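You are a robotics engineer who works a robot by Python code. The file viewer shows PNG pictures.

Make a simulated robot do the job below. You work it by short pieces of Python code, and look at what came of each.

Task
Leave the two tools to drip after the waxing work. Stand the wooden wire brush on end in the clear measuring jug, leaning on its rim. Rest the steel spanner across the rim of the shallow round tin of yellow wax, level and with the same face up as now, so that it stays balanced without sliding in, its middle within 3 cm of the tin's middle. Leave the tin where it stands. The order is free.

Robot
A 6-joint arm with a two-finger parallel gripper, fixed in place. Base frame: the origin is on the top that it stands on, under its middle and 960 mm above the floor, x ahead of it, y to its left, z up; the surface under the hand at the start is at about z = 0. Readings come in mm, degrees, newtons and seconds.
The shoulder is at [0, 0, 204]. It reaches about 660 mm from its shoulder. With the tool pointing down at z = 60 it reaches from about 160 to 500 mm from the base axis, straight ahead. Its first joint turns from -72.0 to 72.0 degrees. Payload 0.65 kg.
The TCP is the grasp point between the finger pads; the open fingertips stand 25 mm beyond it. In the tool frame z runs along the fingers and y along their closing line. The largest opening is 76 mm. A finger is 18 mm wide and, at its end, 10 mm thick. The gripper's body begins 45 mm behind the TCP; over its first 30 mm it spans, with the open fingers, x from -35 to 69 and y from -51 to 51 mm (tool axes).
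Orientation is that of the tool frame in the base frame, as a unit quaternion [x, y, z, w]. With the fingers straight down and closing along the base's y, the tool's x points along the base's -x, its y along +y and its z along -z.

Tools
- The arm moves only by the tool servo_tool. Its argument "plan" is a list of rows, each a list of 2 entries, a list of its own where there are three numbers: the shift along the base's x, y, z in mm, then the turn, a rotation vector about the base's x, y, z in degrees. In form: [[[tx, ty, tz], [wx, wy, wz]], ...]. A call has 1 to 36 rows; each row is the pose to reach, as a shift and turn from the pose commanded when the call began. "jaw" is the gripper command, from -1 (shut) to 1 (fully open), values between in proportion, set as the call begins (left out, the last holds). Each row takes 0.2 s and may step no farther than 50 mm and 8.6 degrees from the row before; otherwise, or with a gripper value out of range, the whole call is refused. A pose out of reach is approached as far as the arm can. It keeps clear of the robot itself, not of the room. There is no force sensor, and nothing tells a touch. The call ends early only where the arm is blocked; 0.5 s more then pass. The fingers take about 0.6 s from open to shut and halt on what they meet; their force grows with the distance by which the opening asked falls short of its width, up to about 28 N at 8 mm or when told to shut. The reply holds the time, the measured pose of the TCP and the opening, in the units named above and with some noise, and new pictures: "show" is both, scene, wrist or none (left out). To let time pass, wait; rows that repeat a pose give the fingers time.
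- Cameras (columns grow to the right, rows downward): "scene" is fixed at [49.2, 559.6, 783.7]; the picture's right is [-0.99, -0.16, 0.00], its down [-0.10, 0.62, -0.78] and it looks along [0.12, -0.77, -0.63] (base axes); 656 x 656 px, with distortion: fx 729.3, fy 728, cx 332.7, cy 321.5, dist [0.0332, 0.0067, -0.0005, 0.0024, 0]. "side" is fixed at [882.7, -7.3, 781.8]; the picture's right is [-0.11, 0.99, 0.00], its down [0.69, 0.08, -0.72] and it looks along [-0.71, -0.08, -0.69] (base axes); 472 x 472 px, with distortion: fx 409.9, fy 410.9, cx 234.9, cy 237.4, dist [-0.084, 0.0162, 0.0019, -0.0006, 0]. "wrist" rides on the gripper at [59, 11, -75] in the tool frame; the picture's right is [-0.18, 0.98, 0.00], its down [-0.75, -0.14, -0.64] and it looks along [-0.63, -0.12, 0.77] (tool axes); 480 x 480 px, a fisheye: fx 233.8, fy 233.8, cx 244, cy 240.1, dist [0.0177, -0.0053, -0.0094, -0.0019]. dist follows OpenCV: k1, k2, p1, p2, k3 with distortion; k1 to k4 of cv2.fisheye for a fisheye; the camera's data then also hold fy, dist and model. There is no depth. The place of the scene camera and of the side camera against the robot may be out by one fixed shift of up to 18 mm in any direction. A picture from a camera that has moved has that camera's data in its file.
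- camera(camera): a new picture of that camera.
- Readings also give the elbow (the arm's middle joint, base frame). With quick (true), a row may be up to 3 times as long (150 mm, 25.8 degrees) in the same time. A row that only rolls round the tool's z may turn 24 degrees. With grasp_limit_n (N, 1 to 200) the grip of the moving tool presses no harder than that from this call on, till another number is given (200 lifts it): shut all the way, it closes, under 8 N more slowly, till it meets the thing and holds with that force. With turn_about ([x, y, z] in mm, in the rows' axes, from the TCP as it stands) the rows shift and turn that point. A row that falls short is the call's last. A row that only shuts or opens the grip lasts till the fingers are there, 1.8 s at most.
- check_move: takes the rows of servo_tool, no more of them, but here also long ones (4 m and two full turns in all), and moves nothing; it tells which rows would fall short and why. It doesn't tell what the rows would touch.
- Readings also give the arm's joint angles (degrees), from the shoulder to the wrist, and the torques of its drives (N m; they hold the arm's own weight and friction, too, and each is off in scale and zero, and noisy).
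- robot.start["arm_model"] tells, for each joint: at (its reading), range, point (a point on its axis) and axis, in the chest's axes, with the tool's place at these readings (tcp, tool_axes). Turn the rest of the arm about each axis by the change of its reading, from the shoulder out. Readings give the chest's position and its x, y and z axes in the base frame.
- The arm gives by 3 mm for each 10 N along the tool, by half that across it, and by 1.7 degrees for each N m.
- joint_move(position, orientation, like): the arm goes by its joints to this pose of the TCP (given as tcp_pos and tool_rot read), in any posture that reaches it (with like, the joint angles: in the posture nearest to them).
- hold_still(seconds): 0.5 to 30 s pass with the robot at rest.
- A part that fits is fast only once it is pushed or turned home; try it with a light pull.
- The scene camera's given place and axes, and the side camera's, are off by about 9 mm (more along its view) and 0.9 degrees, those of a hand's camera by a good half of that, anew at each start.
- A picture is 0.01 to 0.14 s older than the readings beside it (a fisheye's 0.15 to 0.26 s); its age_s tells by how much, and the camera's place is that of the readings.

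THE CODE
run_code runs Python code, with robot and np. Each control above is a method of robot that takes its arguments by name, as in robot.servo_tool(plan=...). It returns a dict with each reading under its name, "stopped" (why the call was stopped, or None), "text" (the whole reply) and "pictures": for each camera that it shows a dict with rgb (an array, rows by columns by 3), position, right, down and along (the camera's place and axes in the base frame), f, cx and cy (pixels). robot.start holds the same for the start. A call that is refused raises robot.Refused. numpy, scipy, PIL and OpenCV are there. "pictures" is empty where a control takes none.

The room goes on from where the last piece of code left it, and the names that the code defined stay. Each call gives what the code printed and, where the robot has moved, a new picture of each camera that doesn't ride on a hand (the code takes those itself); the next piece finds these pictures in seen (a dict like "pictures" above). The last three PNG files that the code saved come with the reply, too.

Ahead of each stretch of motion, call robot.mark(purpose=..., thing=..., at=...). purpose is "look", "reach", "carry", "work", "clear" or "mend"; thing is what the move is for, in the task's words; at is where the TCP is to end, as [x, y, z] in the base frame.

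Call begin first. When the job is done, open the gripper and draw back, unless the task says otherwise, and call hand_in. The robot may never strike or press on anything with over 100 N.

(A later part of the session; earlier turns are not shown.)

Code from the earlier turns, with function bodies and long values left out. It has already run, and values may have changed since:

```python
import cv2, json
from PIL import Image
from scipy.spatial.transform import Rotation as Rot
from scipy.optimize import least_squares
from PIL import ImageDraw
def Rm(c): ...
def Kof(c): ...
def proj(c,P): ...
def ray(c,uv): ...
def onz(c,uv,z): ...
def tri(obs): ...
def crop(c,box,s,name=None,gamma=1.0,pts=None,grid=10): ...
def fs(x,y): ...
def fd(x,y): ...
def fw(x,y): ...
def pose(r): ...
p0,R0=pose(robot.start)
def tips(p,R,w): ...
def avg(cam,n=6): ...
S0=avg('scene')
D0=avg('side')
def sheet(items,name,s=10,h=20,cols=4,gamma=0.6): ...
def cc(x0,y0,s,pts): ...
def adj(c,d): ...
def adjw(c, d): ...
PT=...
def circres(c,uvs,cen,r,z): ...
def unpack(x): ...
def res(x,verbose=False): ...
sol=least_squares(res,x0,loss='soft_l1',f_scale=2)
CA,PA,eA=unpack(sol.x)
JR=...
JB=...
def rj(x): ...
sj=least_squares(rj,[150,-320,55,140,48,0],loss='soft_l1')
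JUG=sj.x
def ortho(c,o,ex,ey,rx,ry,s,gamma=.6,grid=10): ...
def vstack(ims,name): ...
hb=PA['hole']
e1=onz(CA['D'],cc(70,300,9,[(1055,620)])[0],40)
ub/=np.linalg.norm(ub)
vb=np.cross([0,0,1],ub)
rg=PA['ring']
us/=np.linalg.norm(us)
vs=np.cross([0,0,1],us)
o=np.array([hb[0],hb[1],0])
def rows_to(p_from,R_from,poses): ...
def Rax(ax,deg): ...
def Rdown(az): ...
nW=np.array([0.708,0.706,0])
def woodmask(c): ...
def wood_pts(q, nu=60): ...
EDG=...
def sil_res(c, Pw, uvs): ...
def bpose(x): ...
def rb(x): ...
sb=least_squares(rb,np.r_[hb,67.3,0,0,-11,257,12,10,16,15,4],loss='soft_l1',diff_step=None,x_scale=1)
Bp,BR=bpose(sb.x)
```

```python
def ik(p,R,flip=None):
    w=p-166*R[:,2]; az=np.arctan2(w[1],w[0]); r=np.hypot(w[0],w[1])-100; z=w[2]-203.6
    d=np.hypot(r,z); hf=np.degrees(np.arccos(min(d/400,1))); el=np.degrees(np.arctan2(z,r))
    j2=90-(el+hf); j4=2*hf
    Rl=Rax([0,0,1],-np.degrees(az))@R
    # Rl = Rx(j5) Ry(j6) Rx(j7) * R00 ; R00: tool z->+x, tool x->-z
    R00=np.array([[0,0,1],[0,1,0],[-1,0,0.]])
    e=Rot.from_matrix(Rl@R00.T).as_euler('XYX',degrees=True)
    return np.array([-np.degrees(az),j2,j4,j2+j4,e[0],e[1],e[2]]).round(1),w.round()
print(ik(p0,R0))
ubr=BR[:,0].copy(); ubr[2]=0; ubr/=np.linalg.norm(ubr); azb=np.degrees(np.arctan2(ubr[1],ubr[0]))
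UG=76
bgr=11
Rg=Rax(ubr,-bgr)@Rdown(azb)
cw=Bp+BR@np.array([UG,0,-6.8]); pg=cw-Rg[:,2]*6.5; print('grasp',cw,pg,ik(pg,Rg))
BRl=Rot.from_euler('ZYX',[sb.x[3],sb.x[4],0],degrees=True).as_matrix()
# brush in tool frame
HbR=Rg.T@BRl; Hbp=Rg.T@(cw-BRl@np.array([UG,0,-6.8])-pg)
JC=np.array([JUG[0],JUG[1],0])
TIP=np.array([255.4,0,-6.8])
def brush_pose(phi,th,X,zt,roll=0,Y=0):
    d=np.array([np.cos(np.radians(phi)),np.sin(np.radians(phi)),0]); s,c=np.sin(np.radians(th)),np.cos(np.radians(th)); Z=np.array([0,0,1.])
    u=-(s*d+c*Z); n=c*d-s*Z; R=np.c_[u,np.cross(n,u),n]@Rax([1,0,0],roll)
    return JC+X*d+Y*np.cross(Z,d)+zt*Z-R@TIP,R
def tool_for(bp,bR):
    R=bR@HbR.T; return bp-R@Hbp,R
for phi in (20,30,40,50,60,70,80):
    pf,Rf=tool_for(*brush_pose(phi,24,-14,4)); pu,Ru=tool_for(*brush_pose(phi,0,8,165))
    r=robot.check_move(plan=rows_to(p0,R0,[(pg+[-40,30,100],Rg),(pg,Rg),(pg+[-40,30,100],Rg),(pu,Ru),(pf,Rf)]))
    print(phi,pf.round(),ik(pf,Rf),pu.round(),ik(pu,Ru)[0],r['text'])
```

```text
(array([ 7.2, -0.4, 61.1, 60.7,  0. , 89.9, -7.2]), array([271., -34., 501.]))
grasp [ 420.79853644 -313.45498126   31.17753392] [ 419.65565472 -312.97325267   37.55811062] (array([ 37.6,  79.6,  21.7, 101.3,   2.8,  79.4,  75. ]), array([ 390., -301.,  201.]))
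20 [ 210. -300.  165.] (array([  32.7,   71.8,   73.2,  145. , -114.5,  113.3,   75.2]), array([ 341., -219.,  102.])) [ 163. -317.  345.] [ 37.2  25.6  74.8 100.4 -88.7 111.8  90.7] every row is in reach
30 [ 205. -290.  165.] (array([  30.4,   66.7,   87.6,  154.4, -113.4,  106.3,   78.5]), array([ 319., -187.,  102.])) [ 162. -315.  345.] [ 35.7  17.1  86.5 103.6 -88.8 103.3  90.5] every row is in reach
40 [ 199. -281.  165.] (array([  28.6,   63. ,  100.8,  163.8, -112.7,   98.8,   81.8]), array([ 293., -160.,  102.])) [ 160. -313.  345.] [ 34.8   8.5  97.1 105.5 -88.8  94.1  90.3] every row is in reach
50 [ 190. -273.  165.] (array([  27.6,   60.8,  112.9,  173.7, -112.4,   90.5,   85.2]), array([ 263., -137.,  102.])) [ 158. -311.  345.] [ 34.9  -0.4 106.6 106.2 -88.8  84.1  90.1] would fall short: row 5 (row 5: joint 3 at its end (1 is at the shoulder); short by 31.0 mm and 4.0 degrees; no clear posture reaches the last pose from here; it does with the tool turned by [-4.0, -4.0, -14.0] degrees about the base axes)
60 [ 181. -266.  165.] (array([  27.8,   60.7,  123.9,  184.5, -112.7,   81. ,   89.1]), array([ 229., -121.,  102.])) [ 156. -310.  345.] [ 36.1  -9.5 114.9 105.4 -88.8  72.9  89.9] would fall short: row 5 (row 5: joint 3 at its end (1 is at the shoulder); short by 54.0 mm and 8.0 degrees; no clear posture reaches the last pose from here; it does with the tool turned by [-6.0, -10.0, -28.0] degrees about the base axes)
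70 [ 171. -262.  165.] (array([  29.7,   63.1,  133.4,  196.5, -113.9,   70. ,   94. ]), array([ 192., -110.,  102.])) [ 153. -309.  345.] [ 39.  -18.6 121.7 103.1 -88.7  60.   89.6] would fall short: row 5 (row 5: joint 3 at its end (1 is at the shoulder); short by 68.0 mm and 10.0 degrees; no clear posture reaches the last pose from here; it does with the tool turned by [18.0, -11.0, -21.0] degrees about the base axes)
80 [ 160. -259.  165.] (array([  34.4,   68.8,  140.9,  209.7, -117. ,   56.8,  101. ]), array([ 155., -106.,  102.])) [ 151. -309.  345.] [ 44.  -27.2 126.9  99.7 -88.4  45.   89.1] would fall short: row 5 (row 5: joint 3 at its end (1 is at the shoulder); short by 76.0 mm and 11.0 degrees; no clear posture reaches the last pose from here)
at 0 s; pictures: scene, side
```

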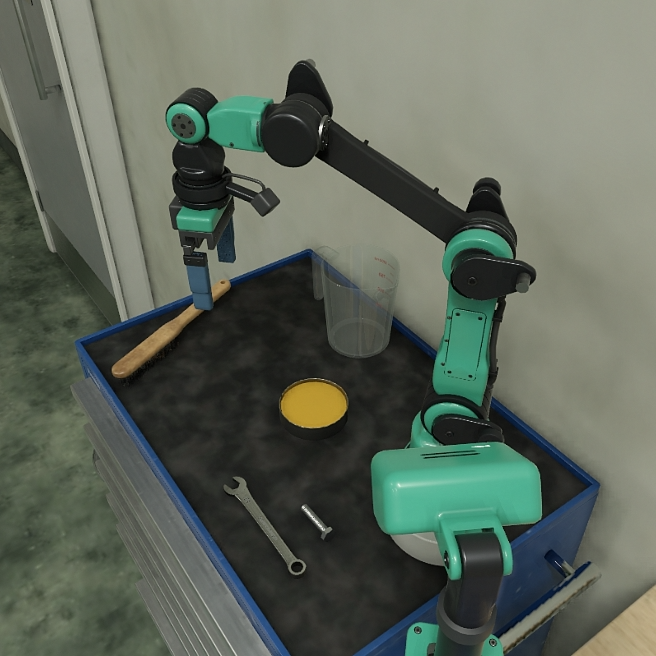

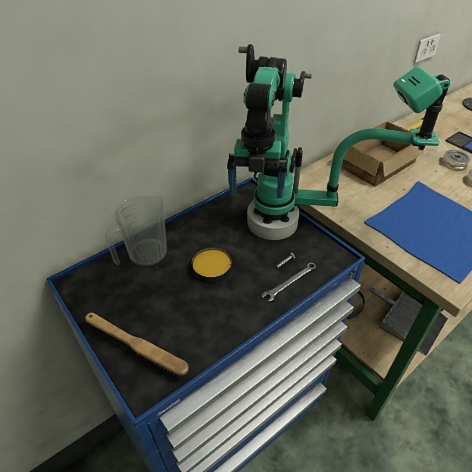

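```python
from scipy.spatial.transform import Slerp
from math import comb
CMD=[p0.copy(),Rdown(180)]
def bez(P,s):
    P=np.array(P,float); n=len(P)-1
    return sum(comb(n,i)*(s**i*(1-s)**(n-i))[:,None]*P[i] for i in range(n+1))
def sstep(s,a=0,b=1):
    t=np.clip((s-a)/(b-a),0,1); return t*t*(3-2*t)
def timed(ps,Rs,v=42,w=7.5,ramp0=2.5,ramp1=3.0,vfun=None):
    Rr=Rot.from_matrix(np.array(Rs)); dp=np.linalg.norm(np.diff(ps,axis=0),axis=1)
    da=np.degrees((Rr[1:]*Rr[:-1].inv()).magnitude())
    vv=v if vfun is None else vfun(ps[1:])
    c=np.r_[0,np.cumsum(np.maximum(((dp/vv)**4+(da/w)**4)**.25,1e-9))]
    n=int(np.ceil(c[-1]+(ramp0+ramp1)/2)); t=np.linspace(0,n,n*50+1)
    sp=np.minimum(np.minimum(t/ramp0,(n-t)/ramp1),1); d=np.r_[0,np.cumsum((sp[1:]+sp[:-1])/2)]; d=d/d[-1]*c[-1]
    q=np.clip(d[50::50],0,c[-1]); P=np.c_[[np.interp(q,c,ps[:,i]) for i in range(3)]].T
    return list(zip(P,Slerp(c,Rr)(q).as_matrix()))
def path(ctrl,R1,a=0,b=1,R0_=None,**kw):
    s=np.linspace(0,1,201); ps=bez([CMD[0]]+list(ctrl),s)
    Rs=Slerp([0,1],Rot.from_matrix([CMD[1],R1]))(sstep(s,a,b)).as_matrix()
    return timed(ps,Rs,**kw)
LOG=[]
def go(poses,check=True,**kw):
    rows=rows_to(CMD[0],CMD[1],poses)
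    if check:
        c=robot.check_move(plan=rows)
        if 'every row is in reach' not in c['text']: print(c['text']); raise Exception('unreachable')
    r=robot.servo_tool(plan=rows,**kw)
    CMD[0],CMD[1]=np.array(poses[-1][0]),np.array(poses[-1][1])
    p,R=pose(r); LOG.append(r)
    print('rows',len(rows),'stopped',r['stopped'],'t',r['time_s'],'tcp',p,'err',(p-CMD[0]).round(1),np.degrees(Rot.from_matrix(R@CMD[1].T).as_rotvec()).round(2),'w',r['width'],'j',r['joint angles'],'tq',r['joint torques'])
    return r
def jaw(mm): return mm/76*2-1
azs=-45.4+180
gs=np.array([rg[0],rg[1],0])+78*us-1.9*vs; print(gs)
Rs_=Rdown(azs)
robot.mark(purpose='reach',thing='steel spanner',at=[float(gs[0]),float(gs[1]),25.5])
pre=gs+[0,0,75]
r=go(path([gs+[0,0,190],pre],Rs_,0,.85),jaw=jaw(38))
S1=avg('scene',3);D1=avg('side',3);W1=avg('wrist',3); p1,R1=pose(r)
xs=sol.x
def cal(S,D,W): return {'S':adj(S,xs[0:6]),'D':adj(D,xs[6:12]),'W':adjw(W,xs[12:18])}
C1=cal(S1,D1,W1)
Image.fromarray(W1['rgb']).resize((960,960),Image.LANCZOS).save('a.png')
ua=-Rs_[:,0]; va=np.cross([0,0,1],ua)
vstack([ortho(c,gs+[0,0,5.5],ua,va,(-100,100),(-30,30),6) for c in (CA['S'],CA['W'],C1['W'])],'b.png')
```

```text
[218.07971431  50.2490643    0.        ]
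rows 12 stopped None t 2.9 tcp [217.6  51.2  74.9] err [-0.5  1.  -0.1] [-0.19 -0.17  0.12] w 38.2 j [-13.3, 1.6, 0.0, 144.3, -0.2, 89.9, 58.6] tq [-0.14, -2.97, -0.11, -3.61, 0.01, 0.0, -0.01]
at 3 s; pictures: scene, side, a.png, b.png
```

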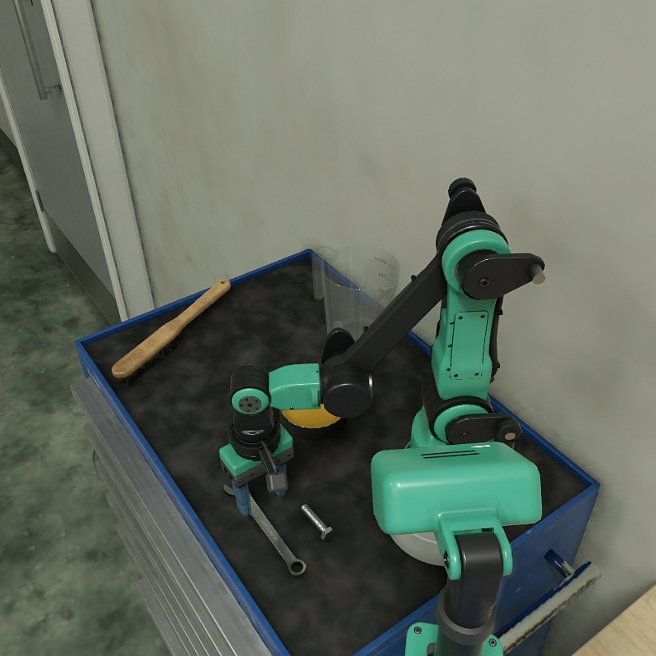

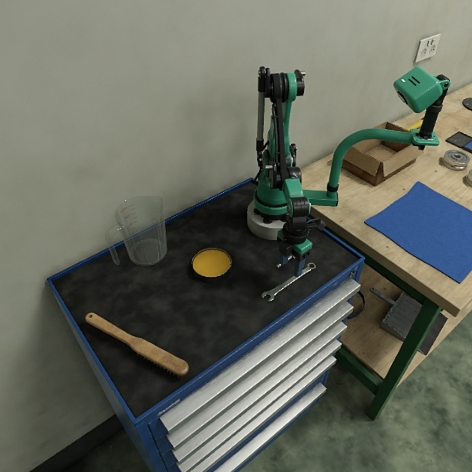

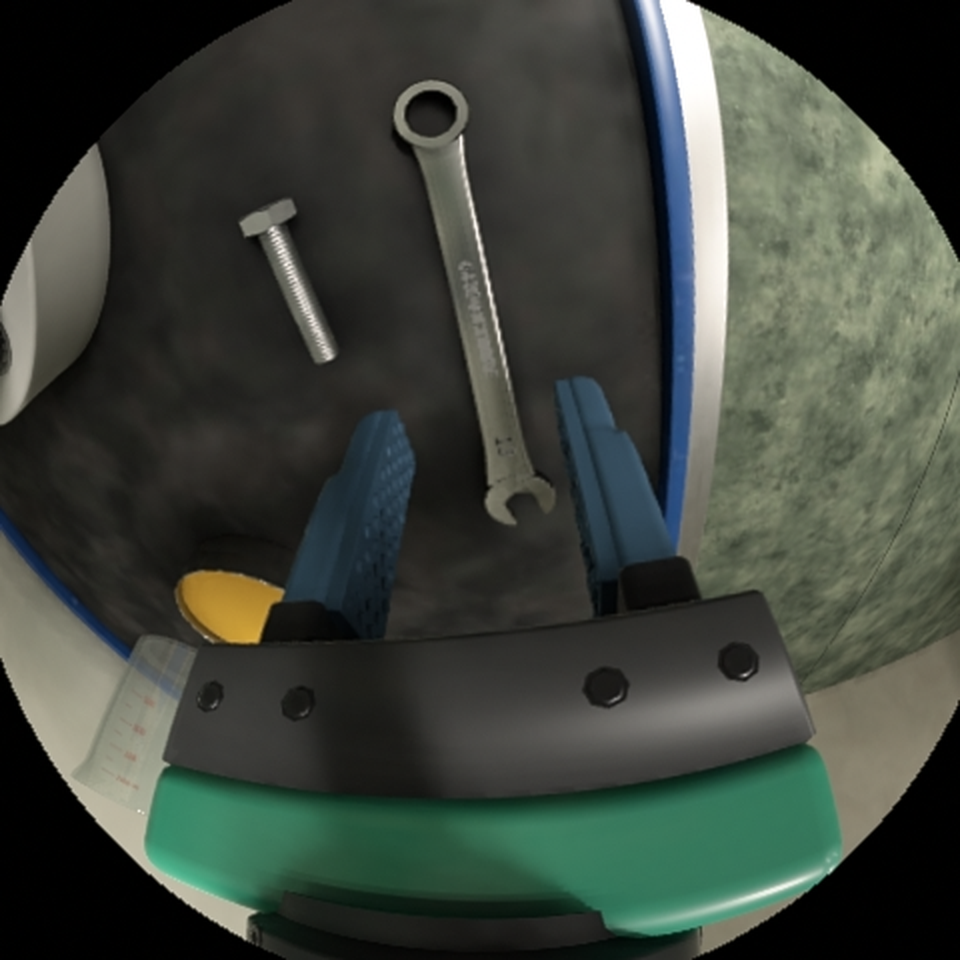

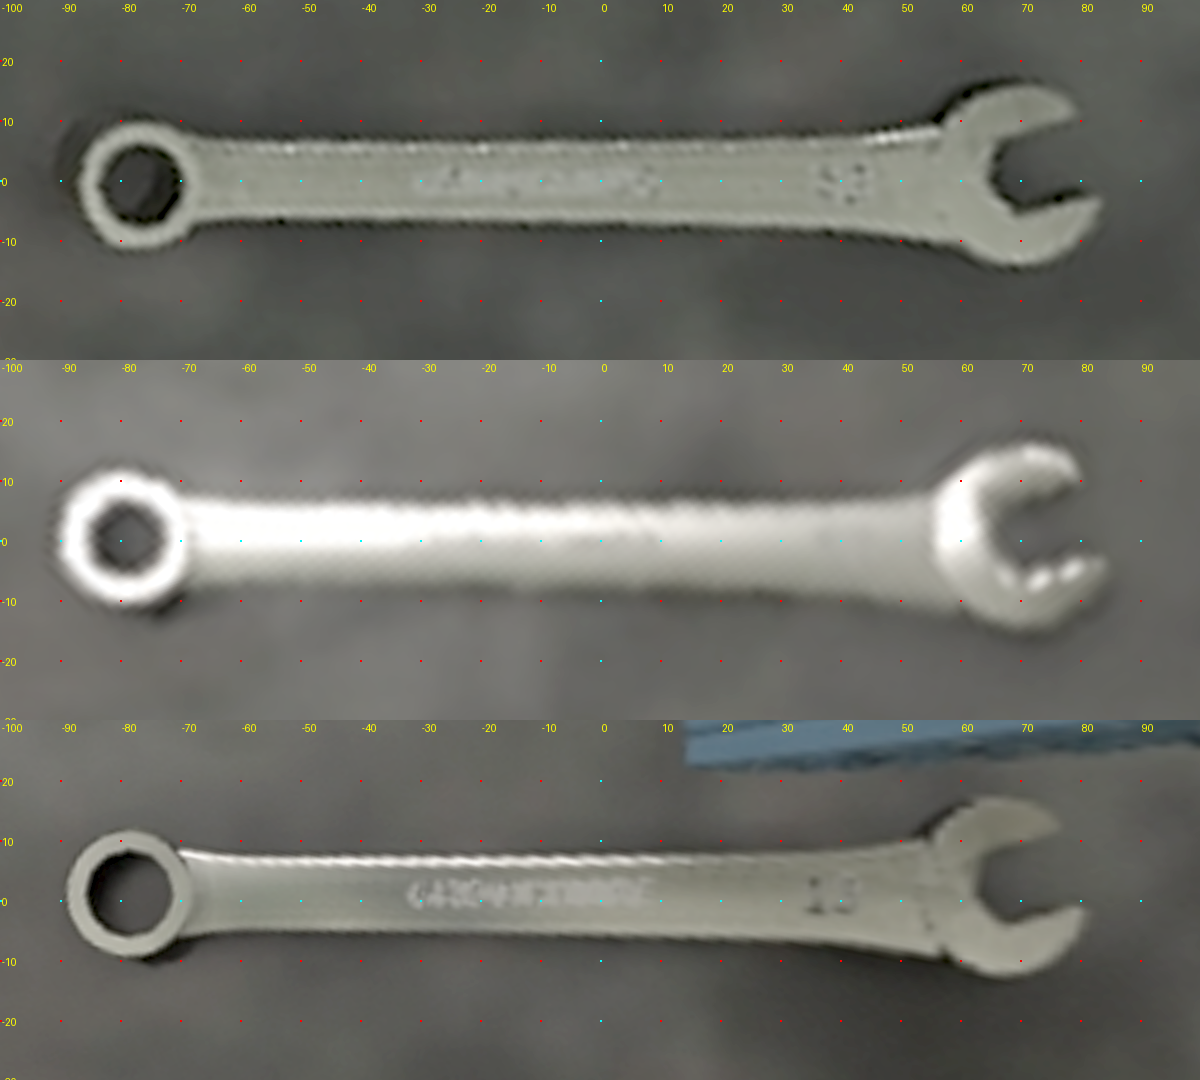

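```python
T=tips(p1,R1,38.2)
crop(C1['W'],(170,30,320,275),5,'a.png',0.6,np.r_[proj(C1['W'],T),proj(C1['W'],[PA['ring'],PA['j1'],PA['j2']])])
crop(C1['S'],(210,440,310,540),10,'b.png',0.6,proj(C1['S'],T))
crop(C1['D'],(260,230,330,300),12,'c.png',0.6,proj(C1['D'],T))
```

```text
at 3 s; pictures: a.png, b.png, c.png
```

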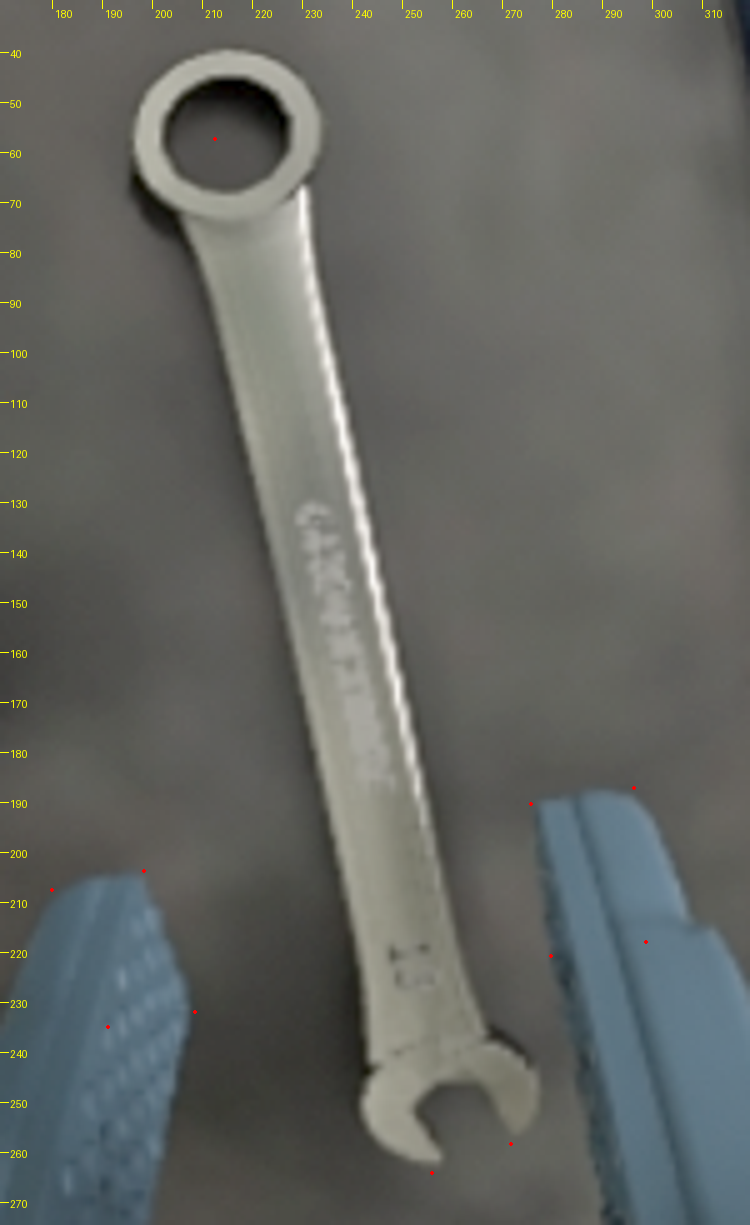

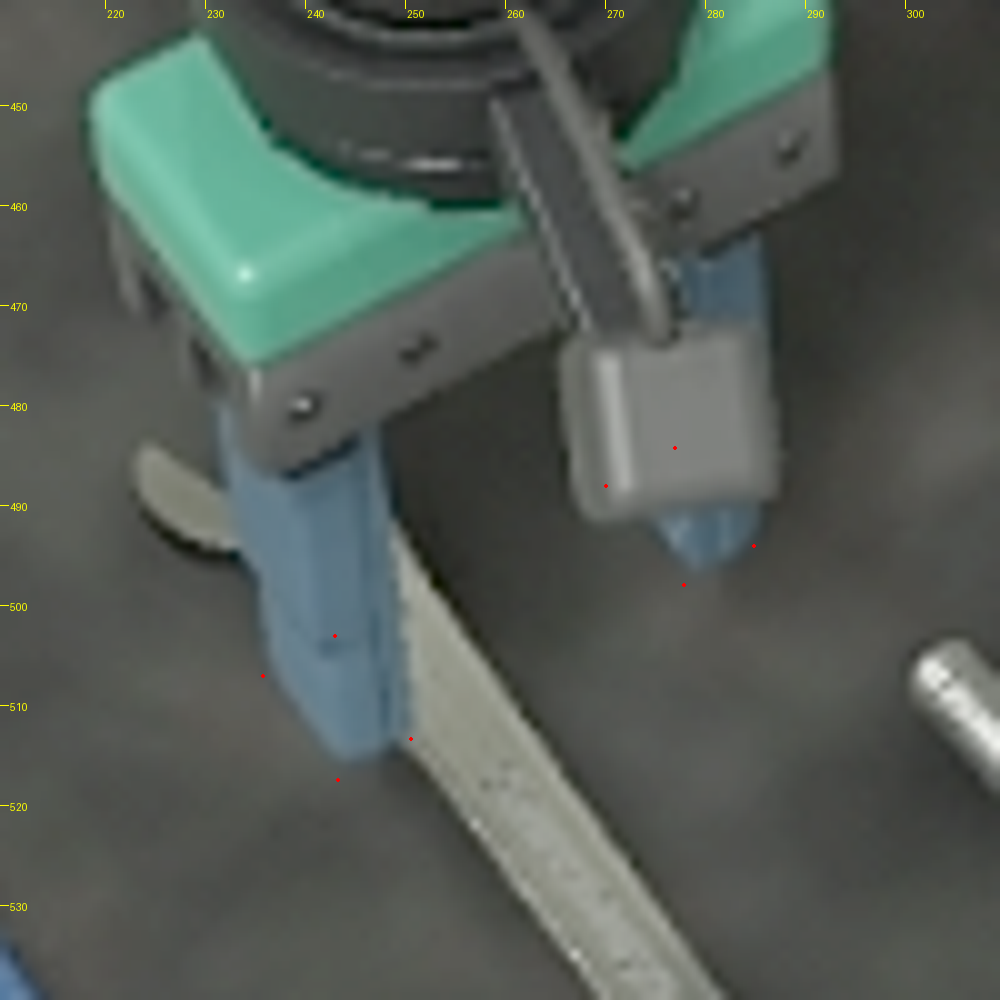

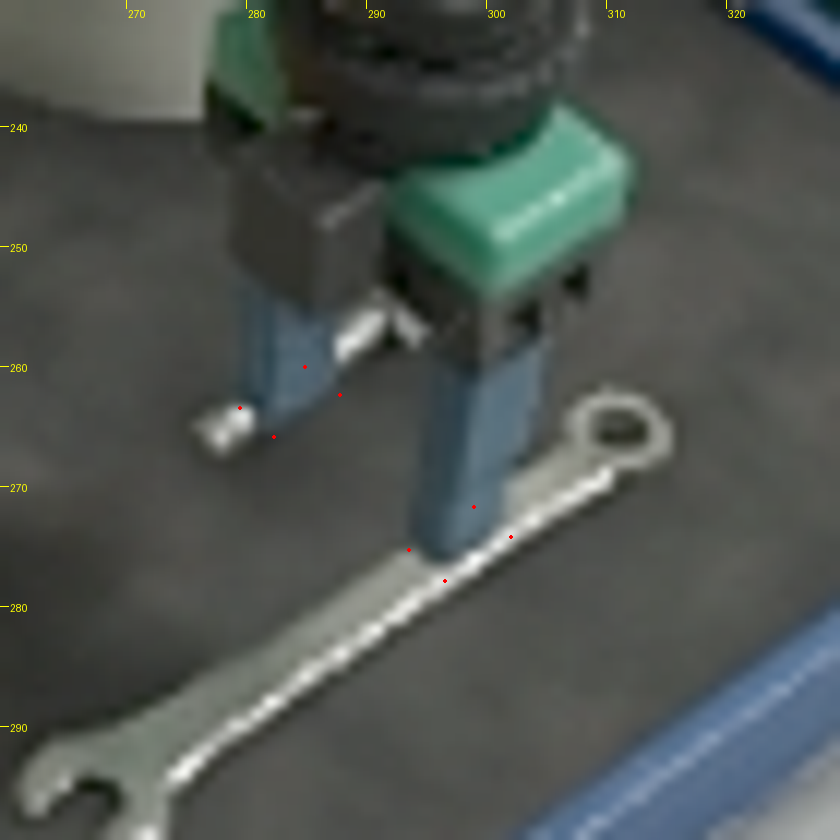

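```python
gs2=gs+0.6*va-1.0*ua+[0,0,25.0]
r=go(path([gs2],Rs_,v=25,ramp0=1.5,ramp1=3))
r=go([(CMD[0],CMD[1])],jaw=-1)
W2=avg('wrist',2); p2,R2=pose(r)
Image.fromarray(W2['rgb']).resize((960,960),Image.LANCZOS).save('a.png')
S2=avg('scene',3); crop(S2,(200,460,320,590),8,'b.png',0.6)
```

```text
rows 5 stopped None t 4.4 tcp [216.6  52.2  27.2] err [-1.2  0.8  2.2] [-0.19 -0.17  0.12] w 38.2 j [-13.5, 23.0, 0.0, 167.0, -0.2, 89.9, 58.8] tq [-0.12, -3.72, -0.09, -2.48, 0.0, -0.01, 0.01]
rows 1 stopped None t 5.3 tcp [216.8  52.2  27.3] err [-1.   0.8  2.3] [-0.18  0.45  0.12] w 13.4 j [-13.4, 23.2, 0.0, 166.6, -0.1, 90.4, 58.7] tq [-0.36, -2.84, -0.16, -1.76, -0.04, -0.02, 0.04]
at 5 s; pictures: scene, side, a.png, b.png
```

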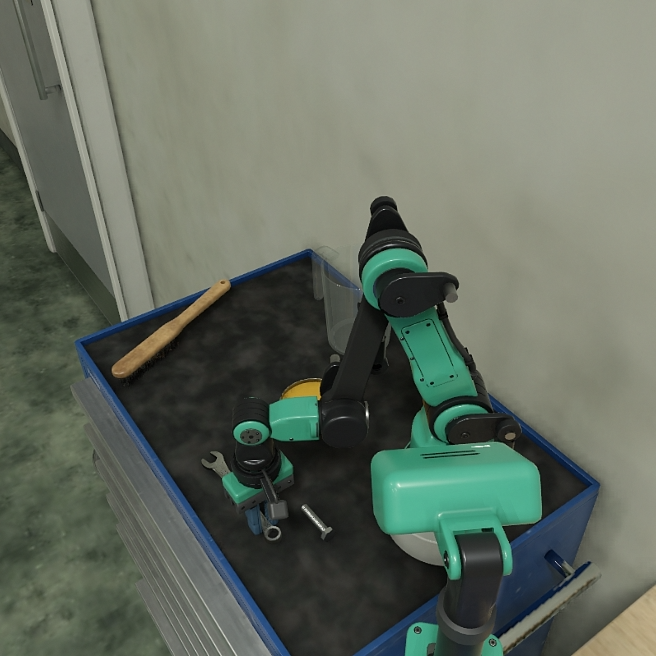

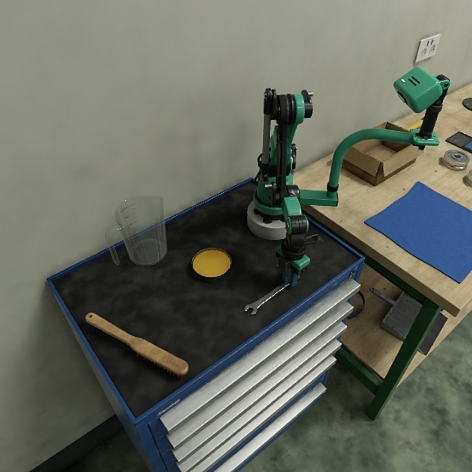

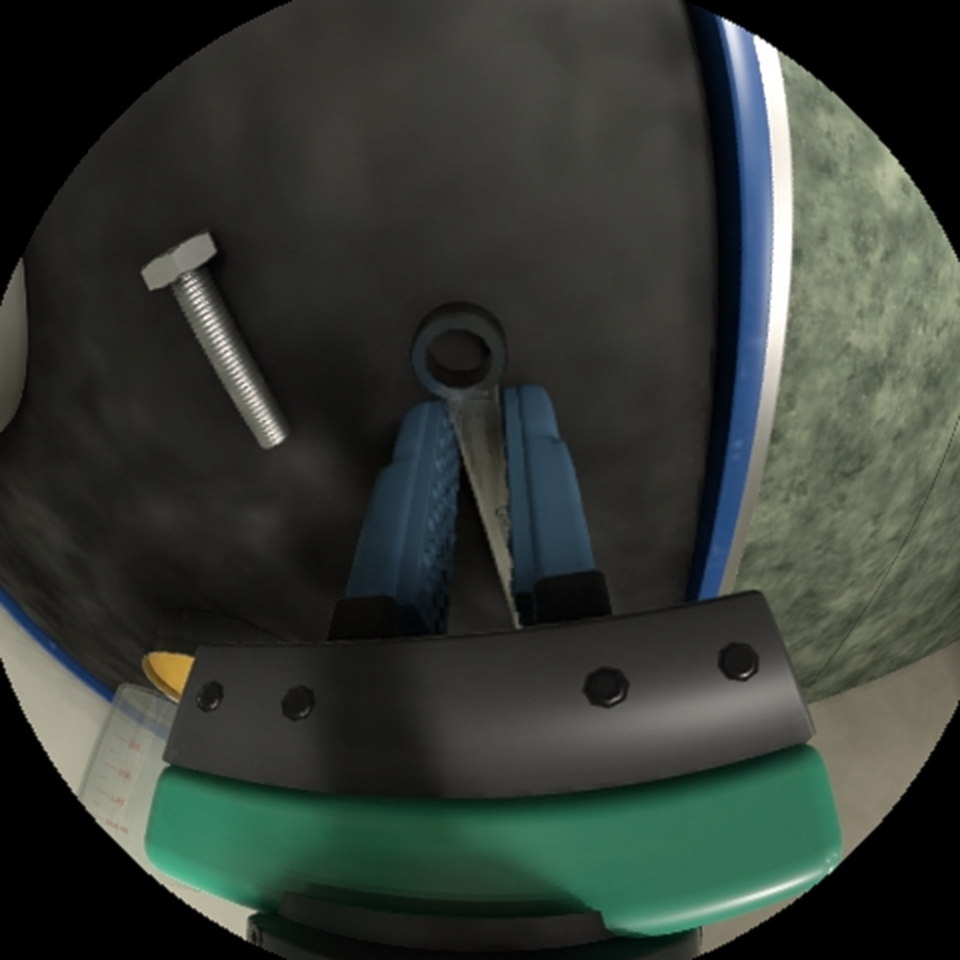

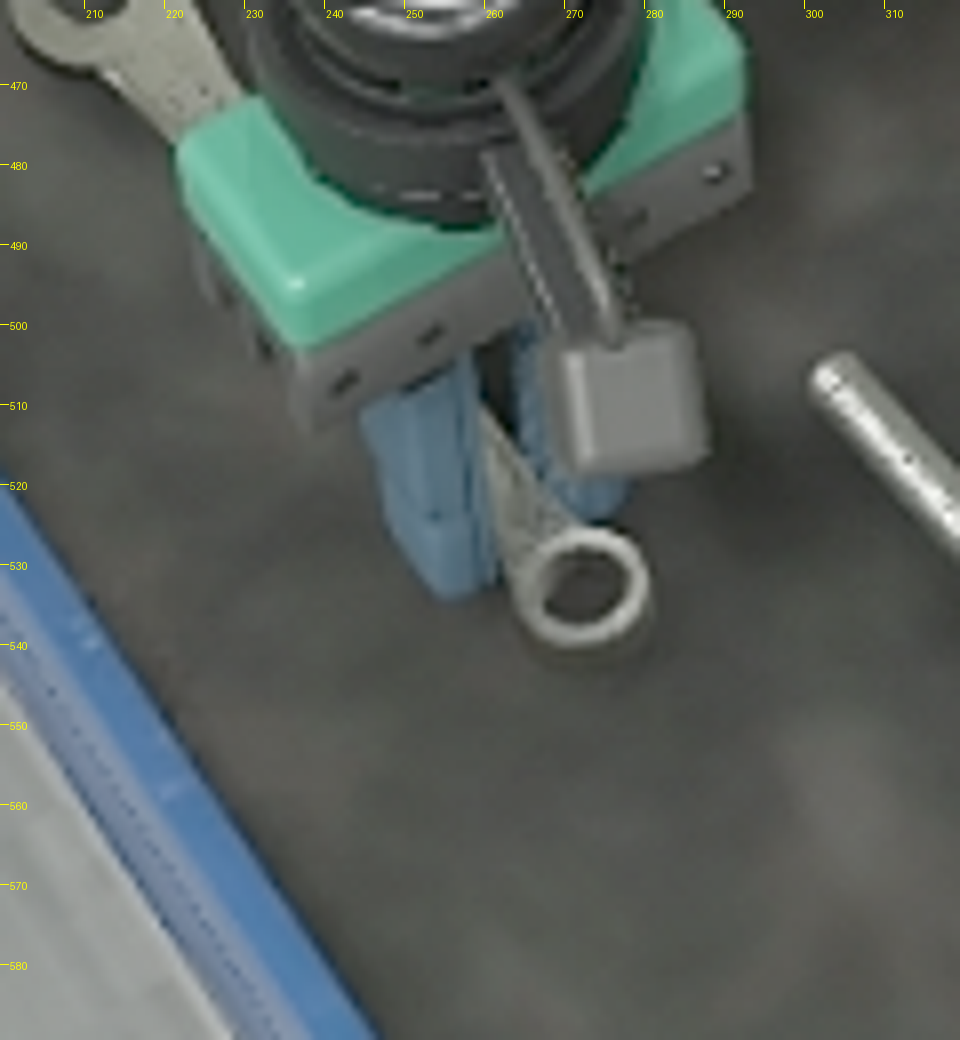

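```python
D2=avg('side',4); C2=cal(S2,D2,W2)
crop(C2['S'],(190,440,300,550),9,'a.png',0.6)
crop(C2['D'],(235,250,315,325),12,'b.png',0.6)
crop(C2['W'],(170,140,310,320),6,'c.png',0.5)
```

```text
at 5 s; pictures: a.png, b.png, c.png
```

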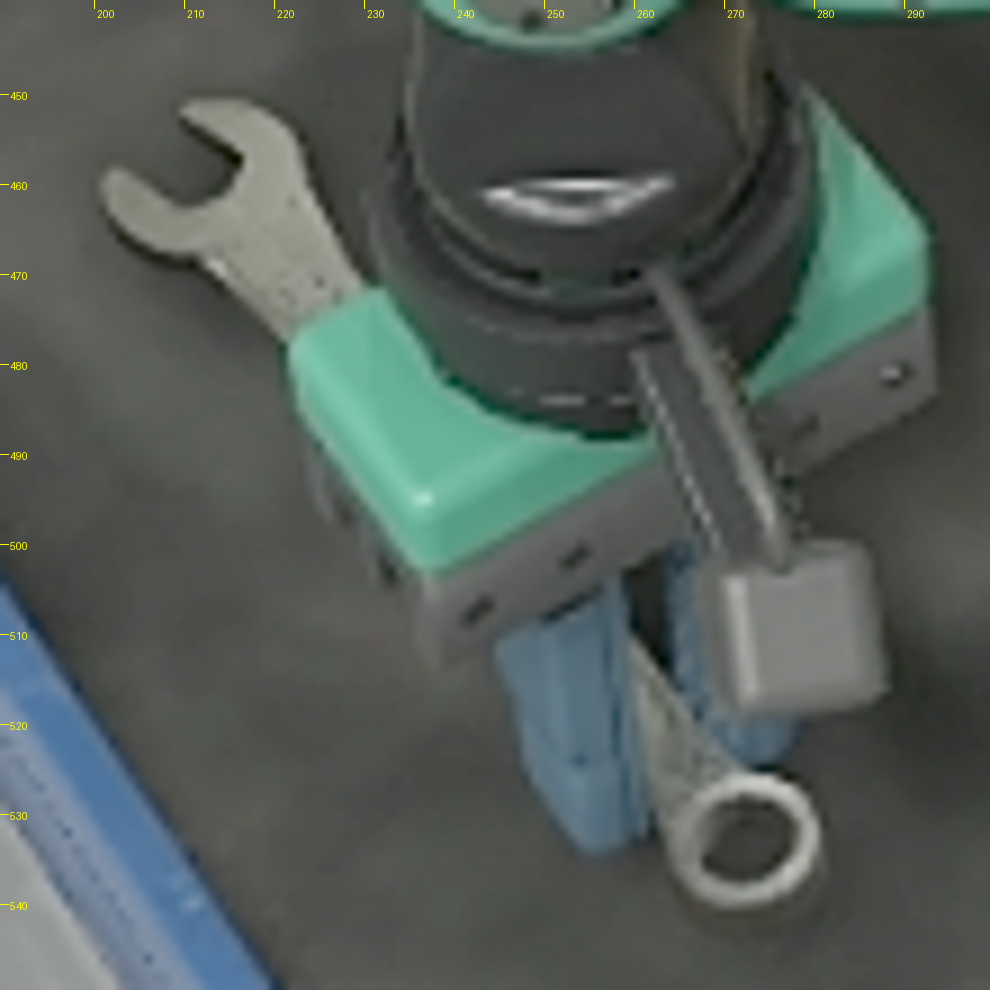

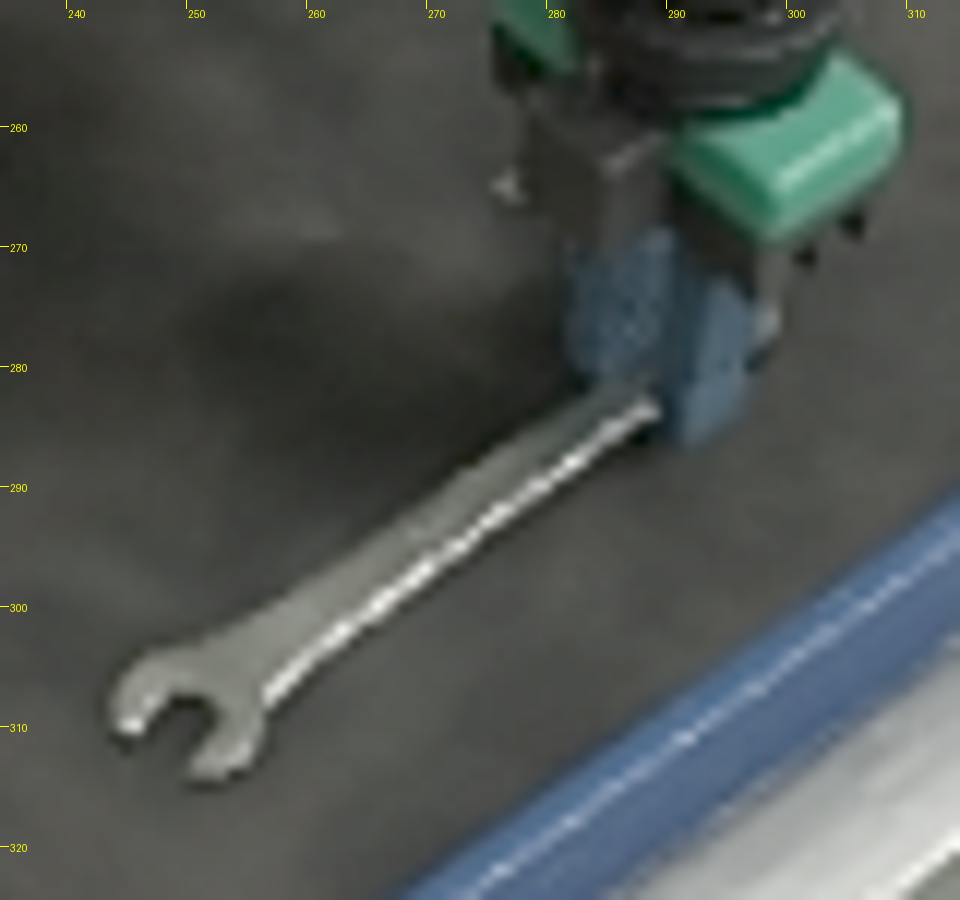

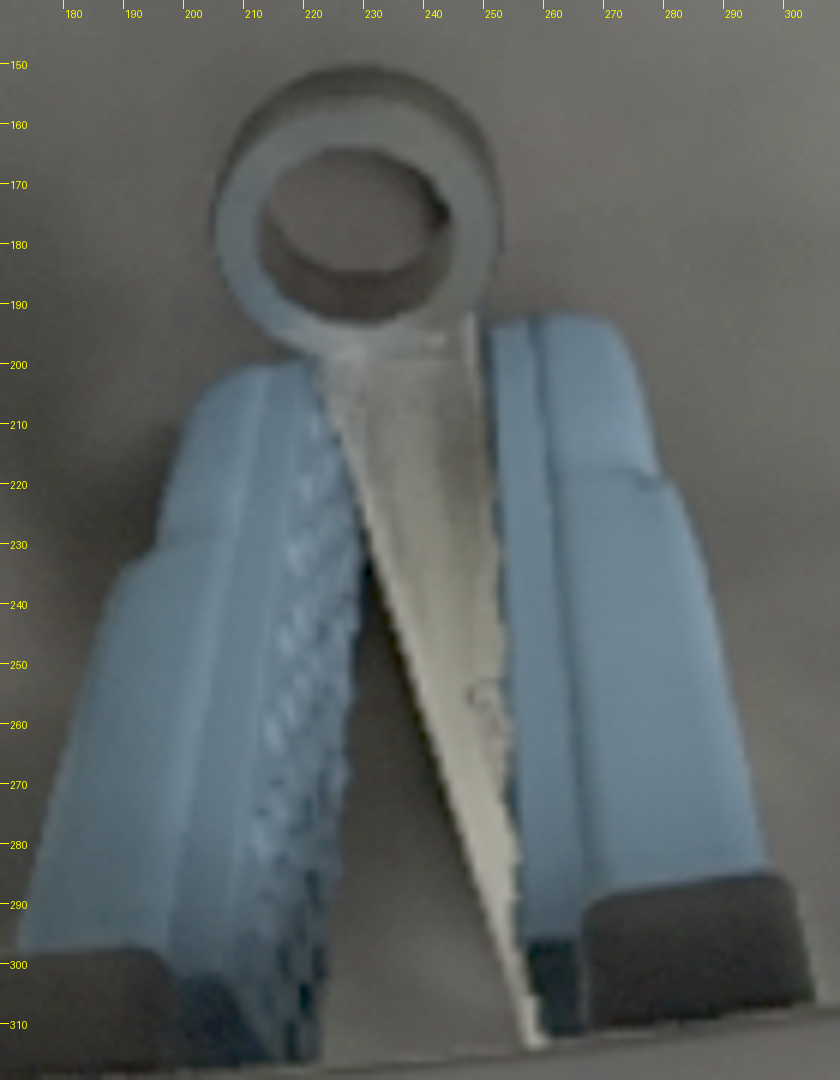

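```python
rg2=tri([(C2['S'],cc(190,440,9,[(744,838)])[0]),(C2['W'],cc(170,140,6,[(356,236)])[0])]); print('ring',rg2)
ja=tri([(C2['S'],cc(190,440,9,[(181,108)])[0]),(C2['D'],cc(235,250,12,[(125,735)])[0])]); print(ja)
jb=tri([(C2['S'],cc(190,440,9,[(110,170)])[0]),(C2['D'],cc(235,250,12,[(197,772)])[0])]); print(jb)
print(onz(C2['S'],cc(190,440,9,[(744,838)])[0],8.5),onz(C2['S'],cc(190,440,9,[(181,108)])[0],5.2),onz(C2['S'],cc(190,440,9,[(110,170)])[0],5))
vstack([ortho(c,gs+[0,0,5],ua,va,(-50,150),(-30,30),6) for c in (C2['S'],C2['D'],C2['W'])],'b.png')
for du in (40,50):
  for z in (25,23):
    g=gs+du*ua+[0,0,z]; print(du,z,ik(g,Rs_),robot.check_move(plan=rows_to(*CMD,[(g,Rs_)]))['text'])
```

```text
ring (array([200.74586254,  71.22193953,  17.19907899]), [array([-0.3, -0.1]), array([-0.9, -0.6])])
(array([316.57047427, -48.58999464,   4.80715413]), [array([ 0.1, -0.1]), array([0., 0.])])
(array([323.64244898, -34.49512247,   5.15079156]), [array([-0.2,  0.2]), array([-0.1, -0.1])])
[202.1059733   65.55261508   8.5       ] [316.47316004 -48.1576848    5.2       ] [323.57599716 -34.95429695   5.        ]
40 25 (array([ -5.1,  26.6, 136.7, 163.2,   0. ,  90. ,  50.5]), array([246.,  22., 191.])) every row is in reach
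40 23 (array([ -5.1,  27.4, 136.6, 164. ,   0. ,  90. ,  50.5]), array([246.,  22., 189.])) every row is in reach
50 25 (array([ -3.3,  27.4, 134.7, 162. ,   0. ,  90. ,  48.7]), array([253.,  15., 191.])) every row is in reach
50 23 (array([ -3.3,  28.1, 134.6, 162.7,   0. ,  90. ,  48.7]), array([253.,  15., 189.])) every row is in reach
at 5 s; pictures: scene, side, b.png
```

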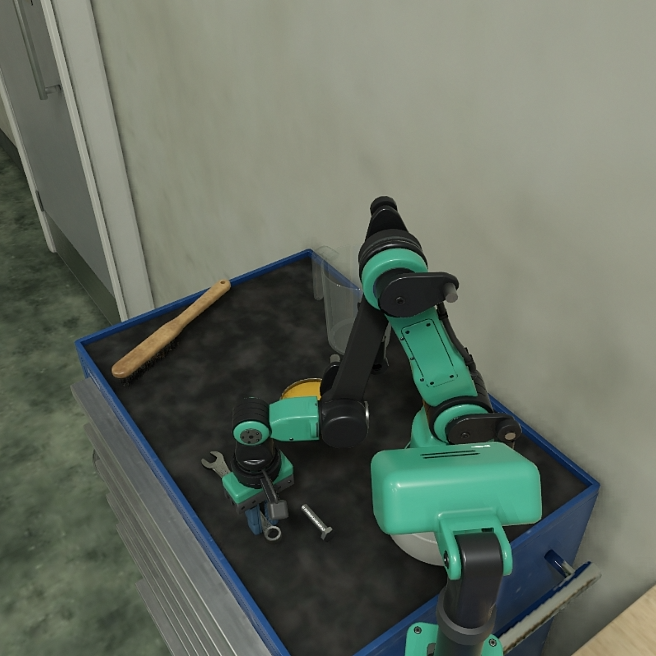

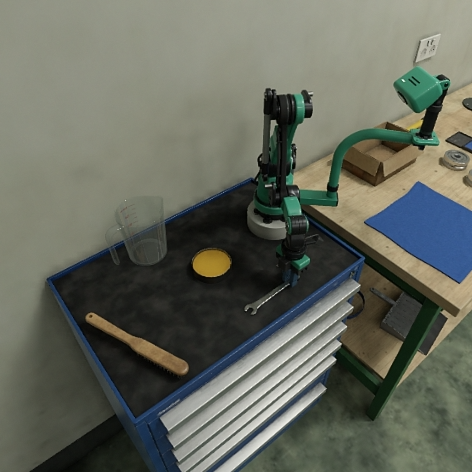

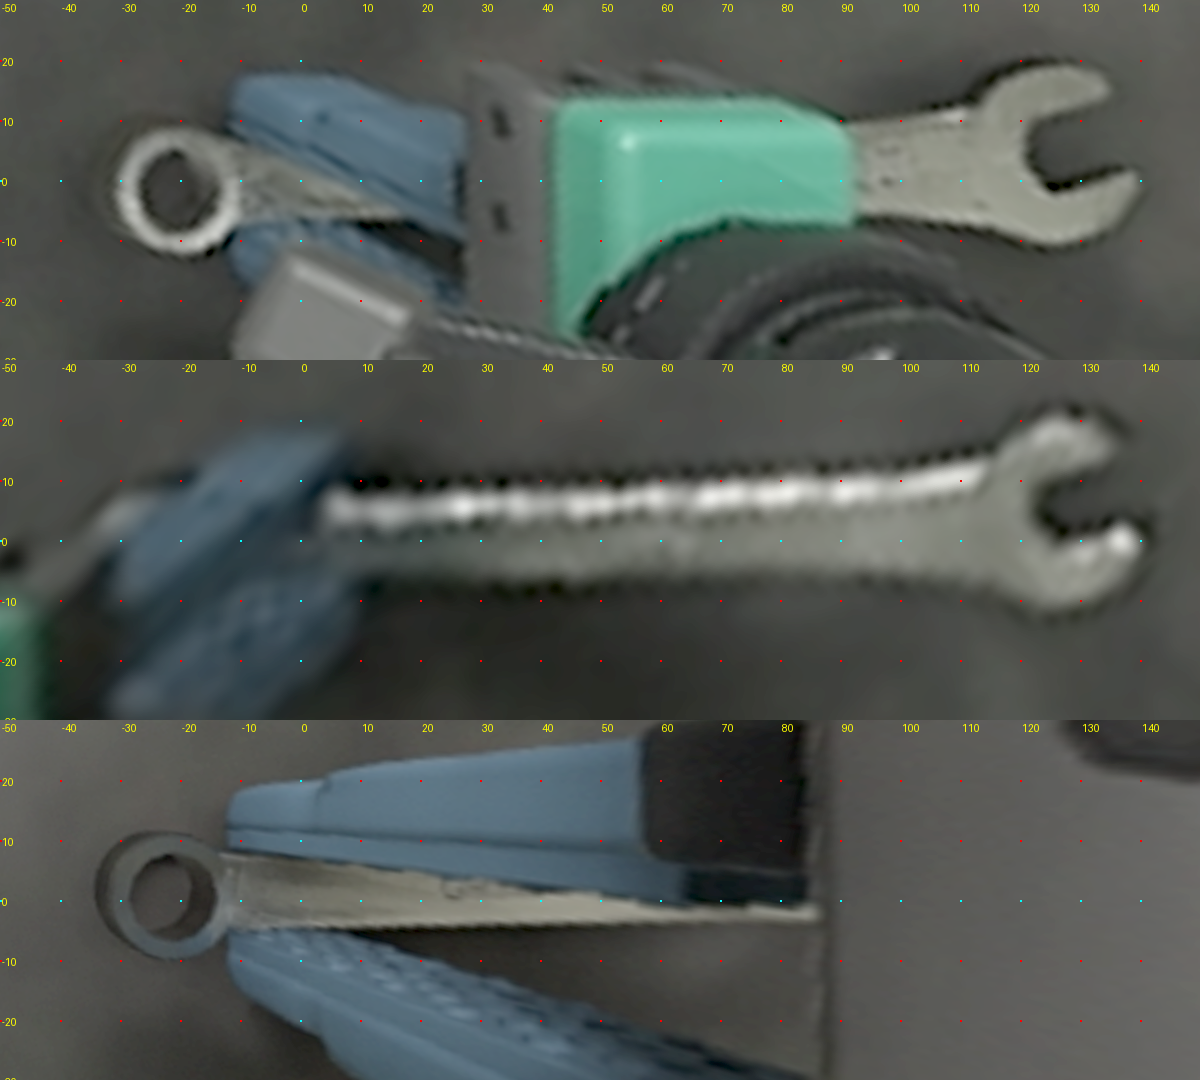

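```python
gs3=gs+55.5*ua+2.5*va+[0,0,24.3]; Rs3=Rdown(azs+1.3)
robot.mark(purpose='mend',thing='steel spanner',at=[float(x) for x in gs3])
r=go([(CMD[0],CMD[1])],jaw=jaw(30))
r=go(path([CMD[0]+[0,0,14],gs3+[0,0,18],gs3],Rs3,v=22,ramp0=1.5,ramp1=3))
W3=avg('wrist',2); S3=avg('scene',3); D3=avg('side',3); C3=cal(S3,D3,W3); p3,R3=pose(r)
T=tips(p3,R3,r['width'])
crop(C3['S'],(190,440,300,550),9,'a.png',0.6,proj(C3['S'],T))
crop(C3['W'],(170,60,310,320),4.5,'c.png',0.5)
```

```text
rows 1 stopped None t 6.2 tcp [216.8  52.2  27.3] err [-1.   0.8  2.3] [-0.18  0.45  0.12] w 30.2 j [-13.4, 23.2, 0.0, 166.6, -0.1, 90.4, 58.7] tq [-0.09, -3.31, -0.23, -2.1, 0.0, -0.01, 0.02]
rows 6 stopped None t 7.7 tcp [259.2  11.1  25.6] err [ 0.4 -1.4  1.3] [-0.11  0.04 -0.21] w 30.2 j [-2.6, 28.1, 0.0, 160.9, -0.1, 90.1, 47.1] tq [-0.75, -3.65, -0.24, -2.17, -0.05, -0.04, 0.06]
at 8 s; pictures: scene, side, a.png, c.png
```

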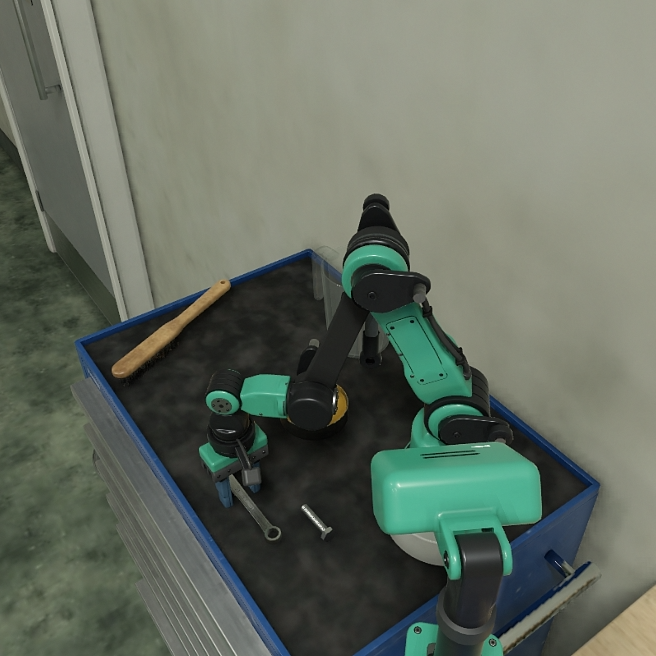

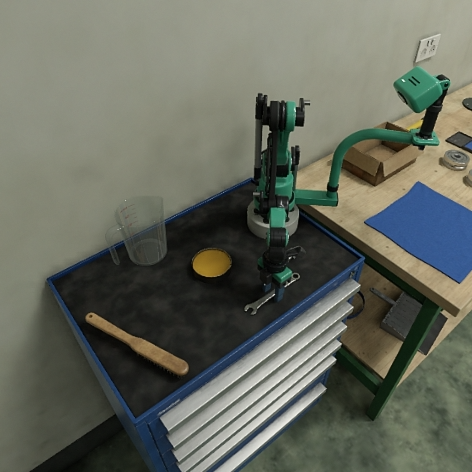

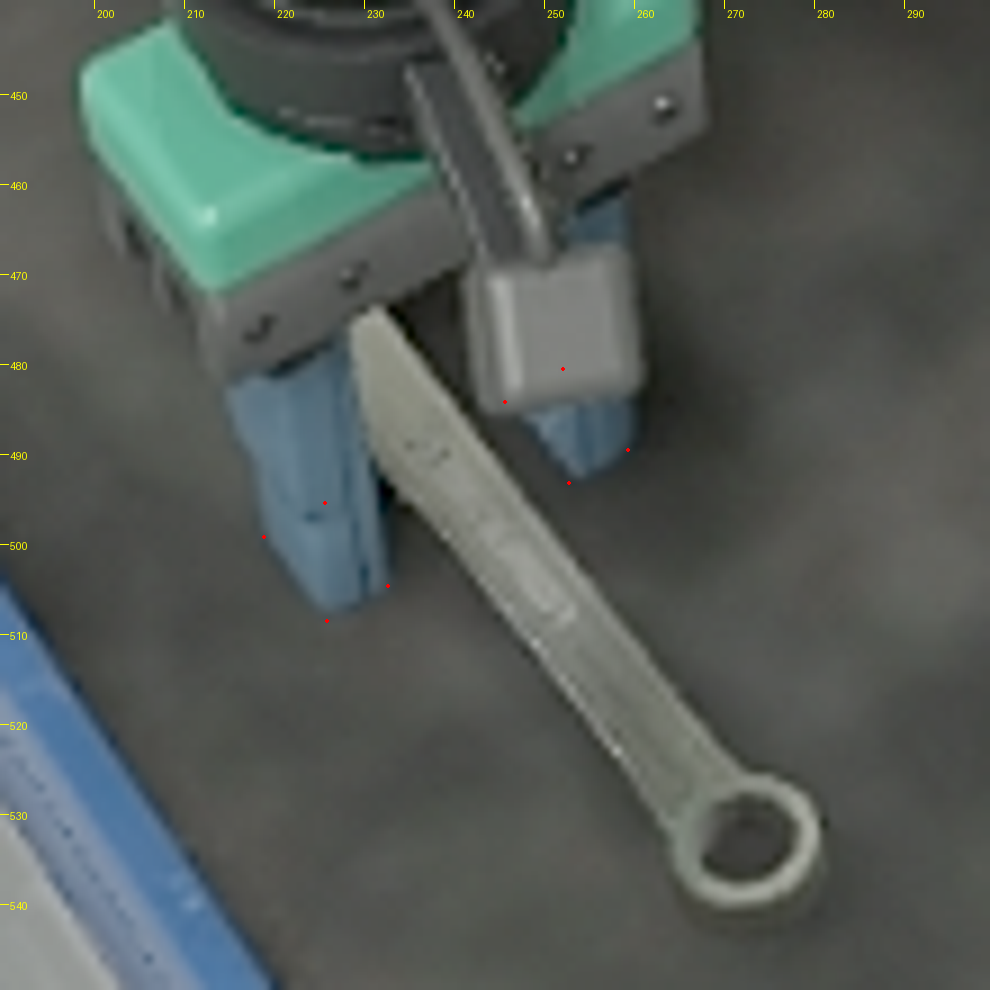

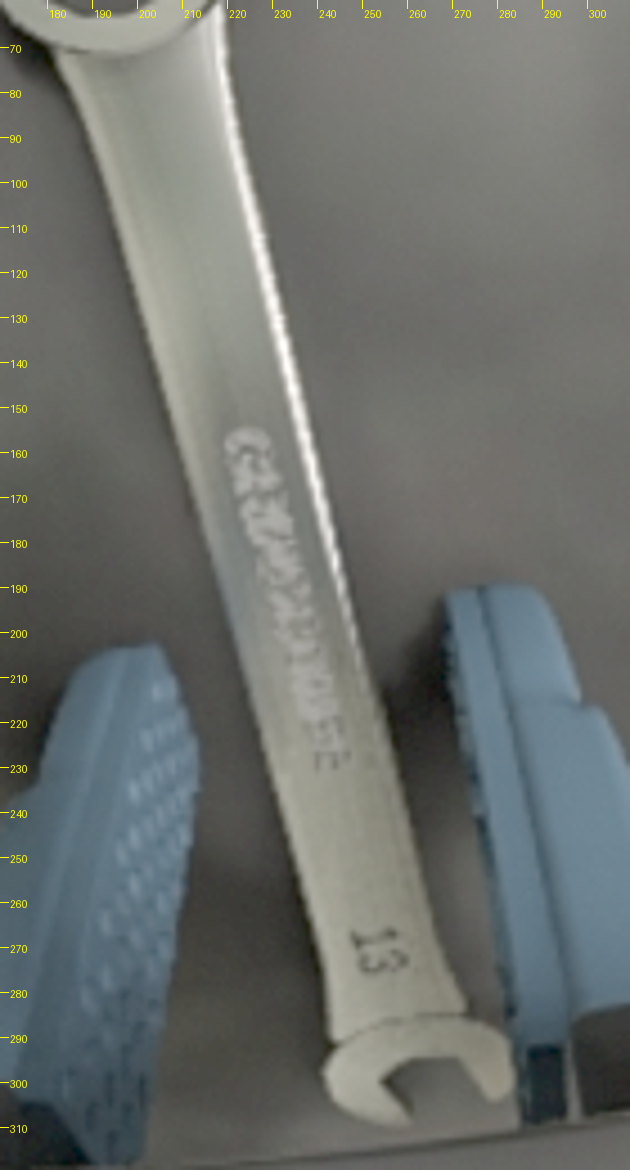

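```python
r=go([(CMD[0]+[0,0,0.8],CMD[1])],jaw=-1,grasp_limit_n=7.5)
W4=avg('wrist',2); S4=avg('scene',3); C4=cal(S4,D3,W4); p4,R4=pose(r)
crop(C4['S'],(190,440,300,550),9,'a.png',0.6)
crop(C4['W'],(150,20,310,320),4,'c.png',0.5)
```

```text
rows 1 stopped None t 9.6 tcp [259.6  10.4  25.8] err [ 0.8 -2.1  0.7] [-0.06  0.15  0.16] w 13.1 j [-2.6, 27.9, 0.0, 160.6, -0.1, 90.1, 46.5] tq [-0.16, -3.61, -0.18, -2.22, -0.01, 0.01, 0.01]
at 10 s; pictures: scene, side, a.png, c.png
```

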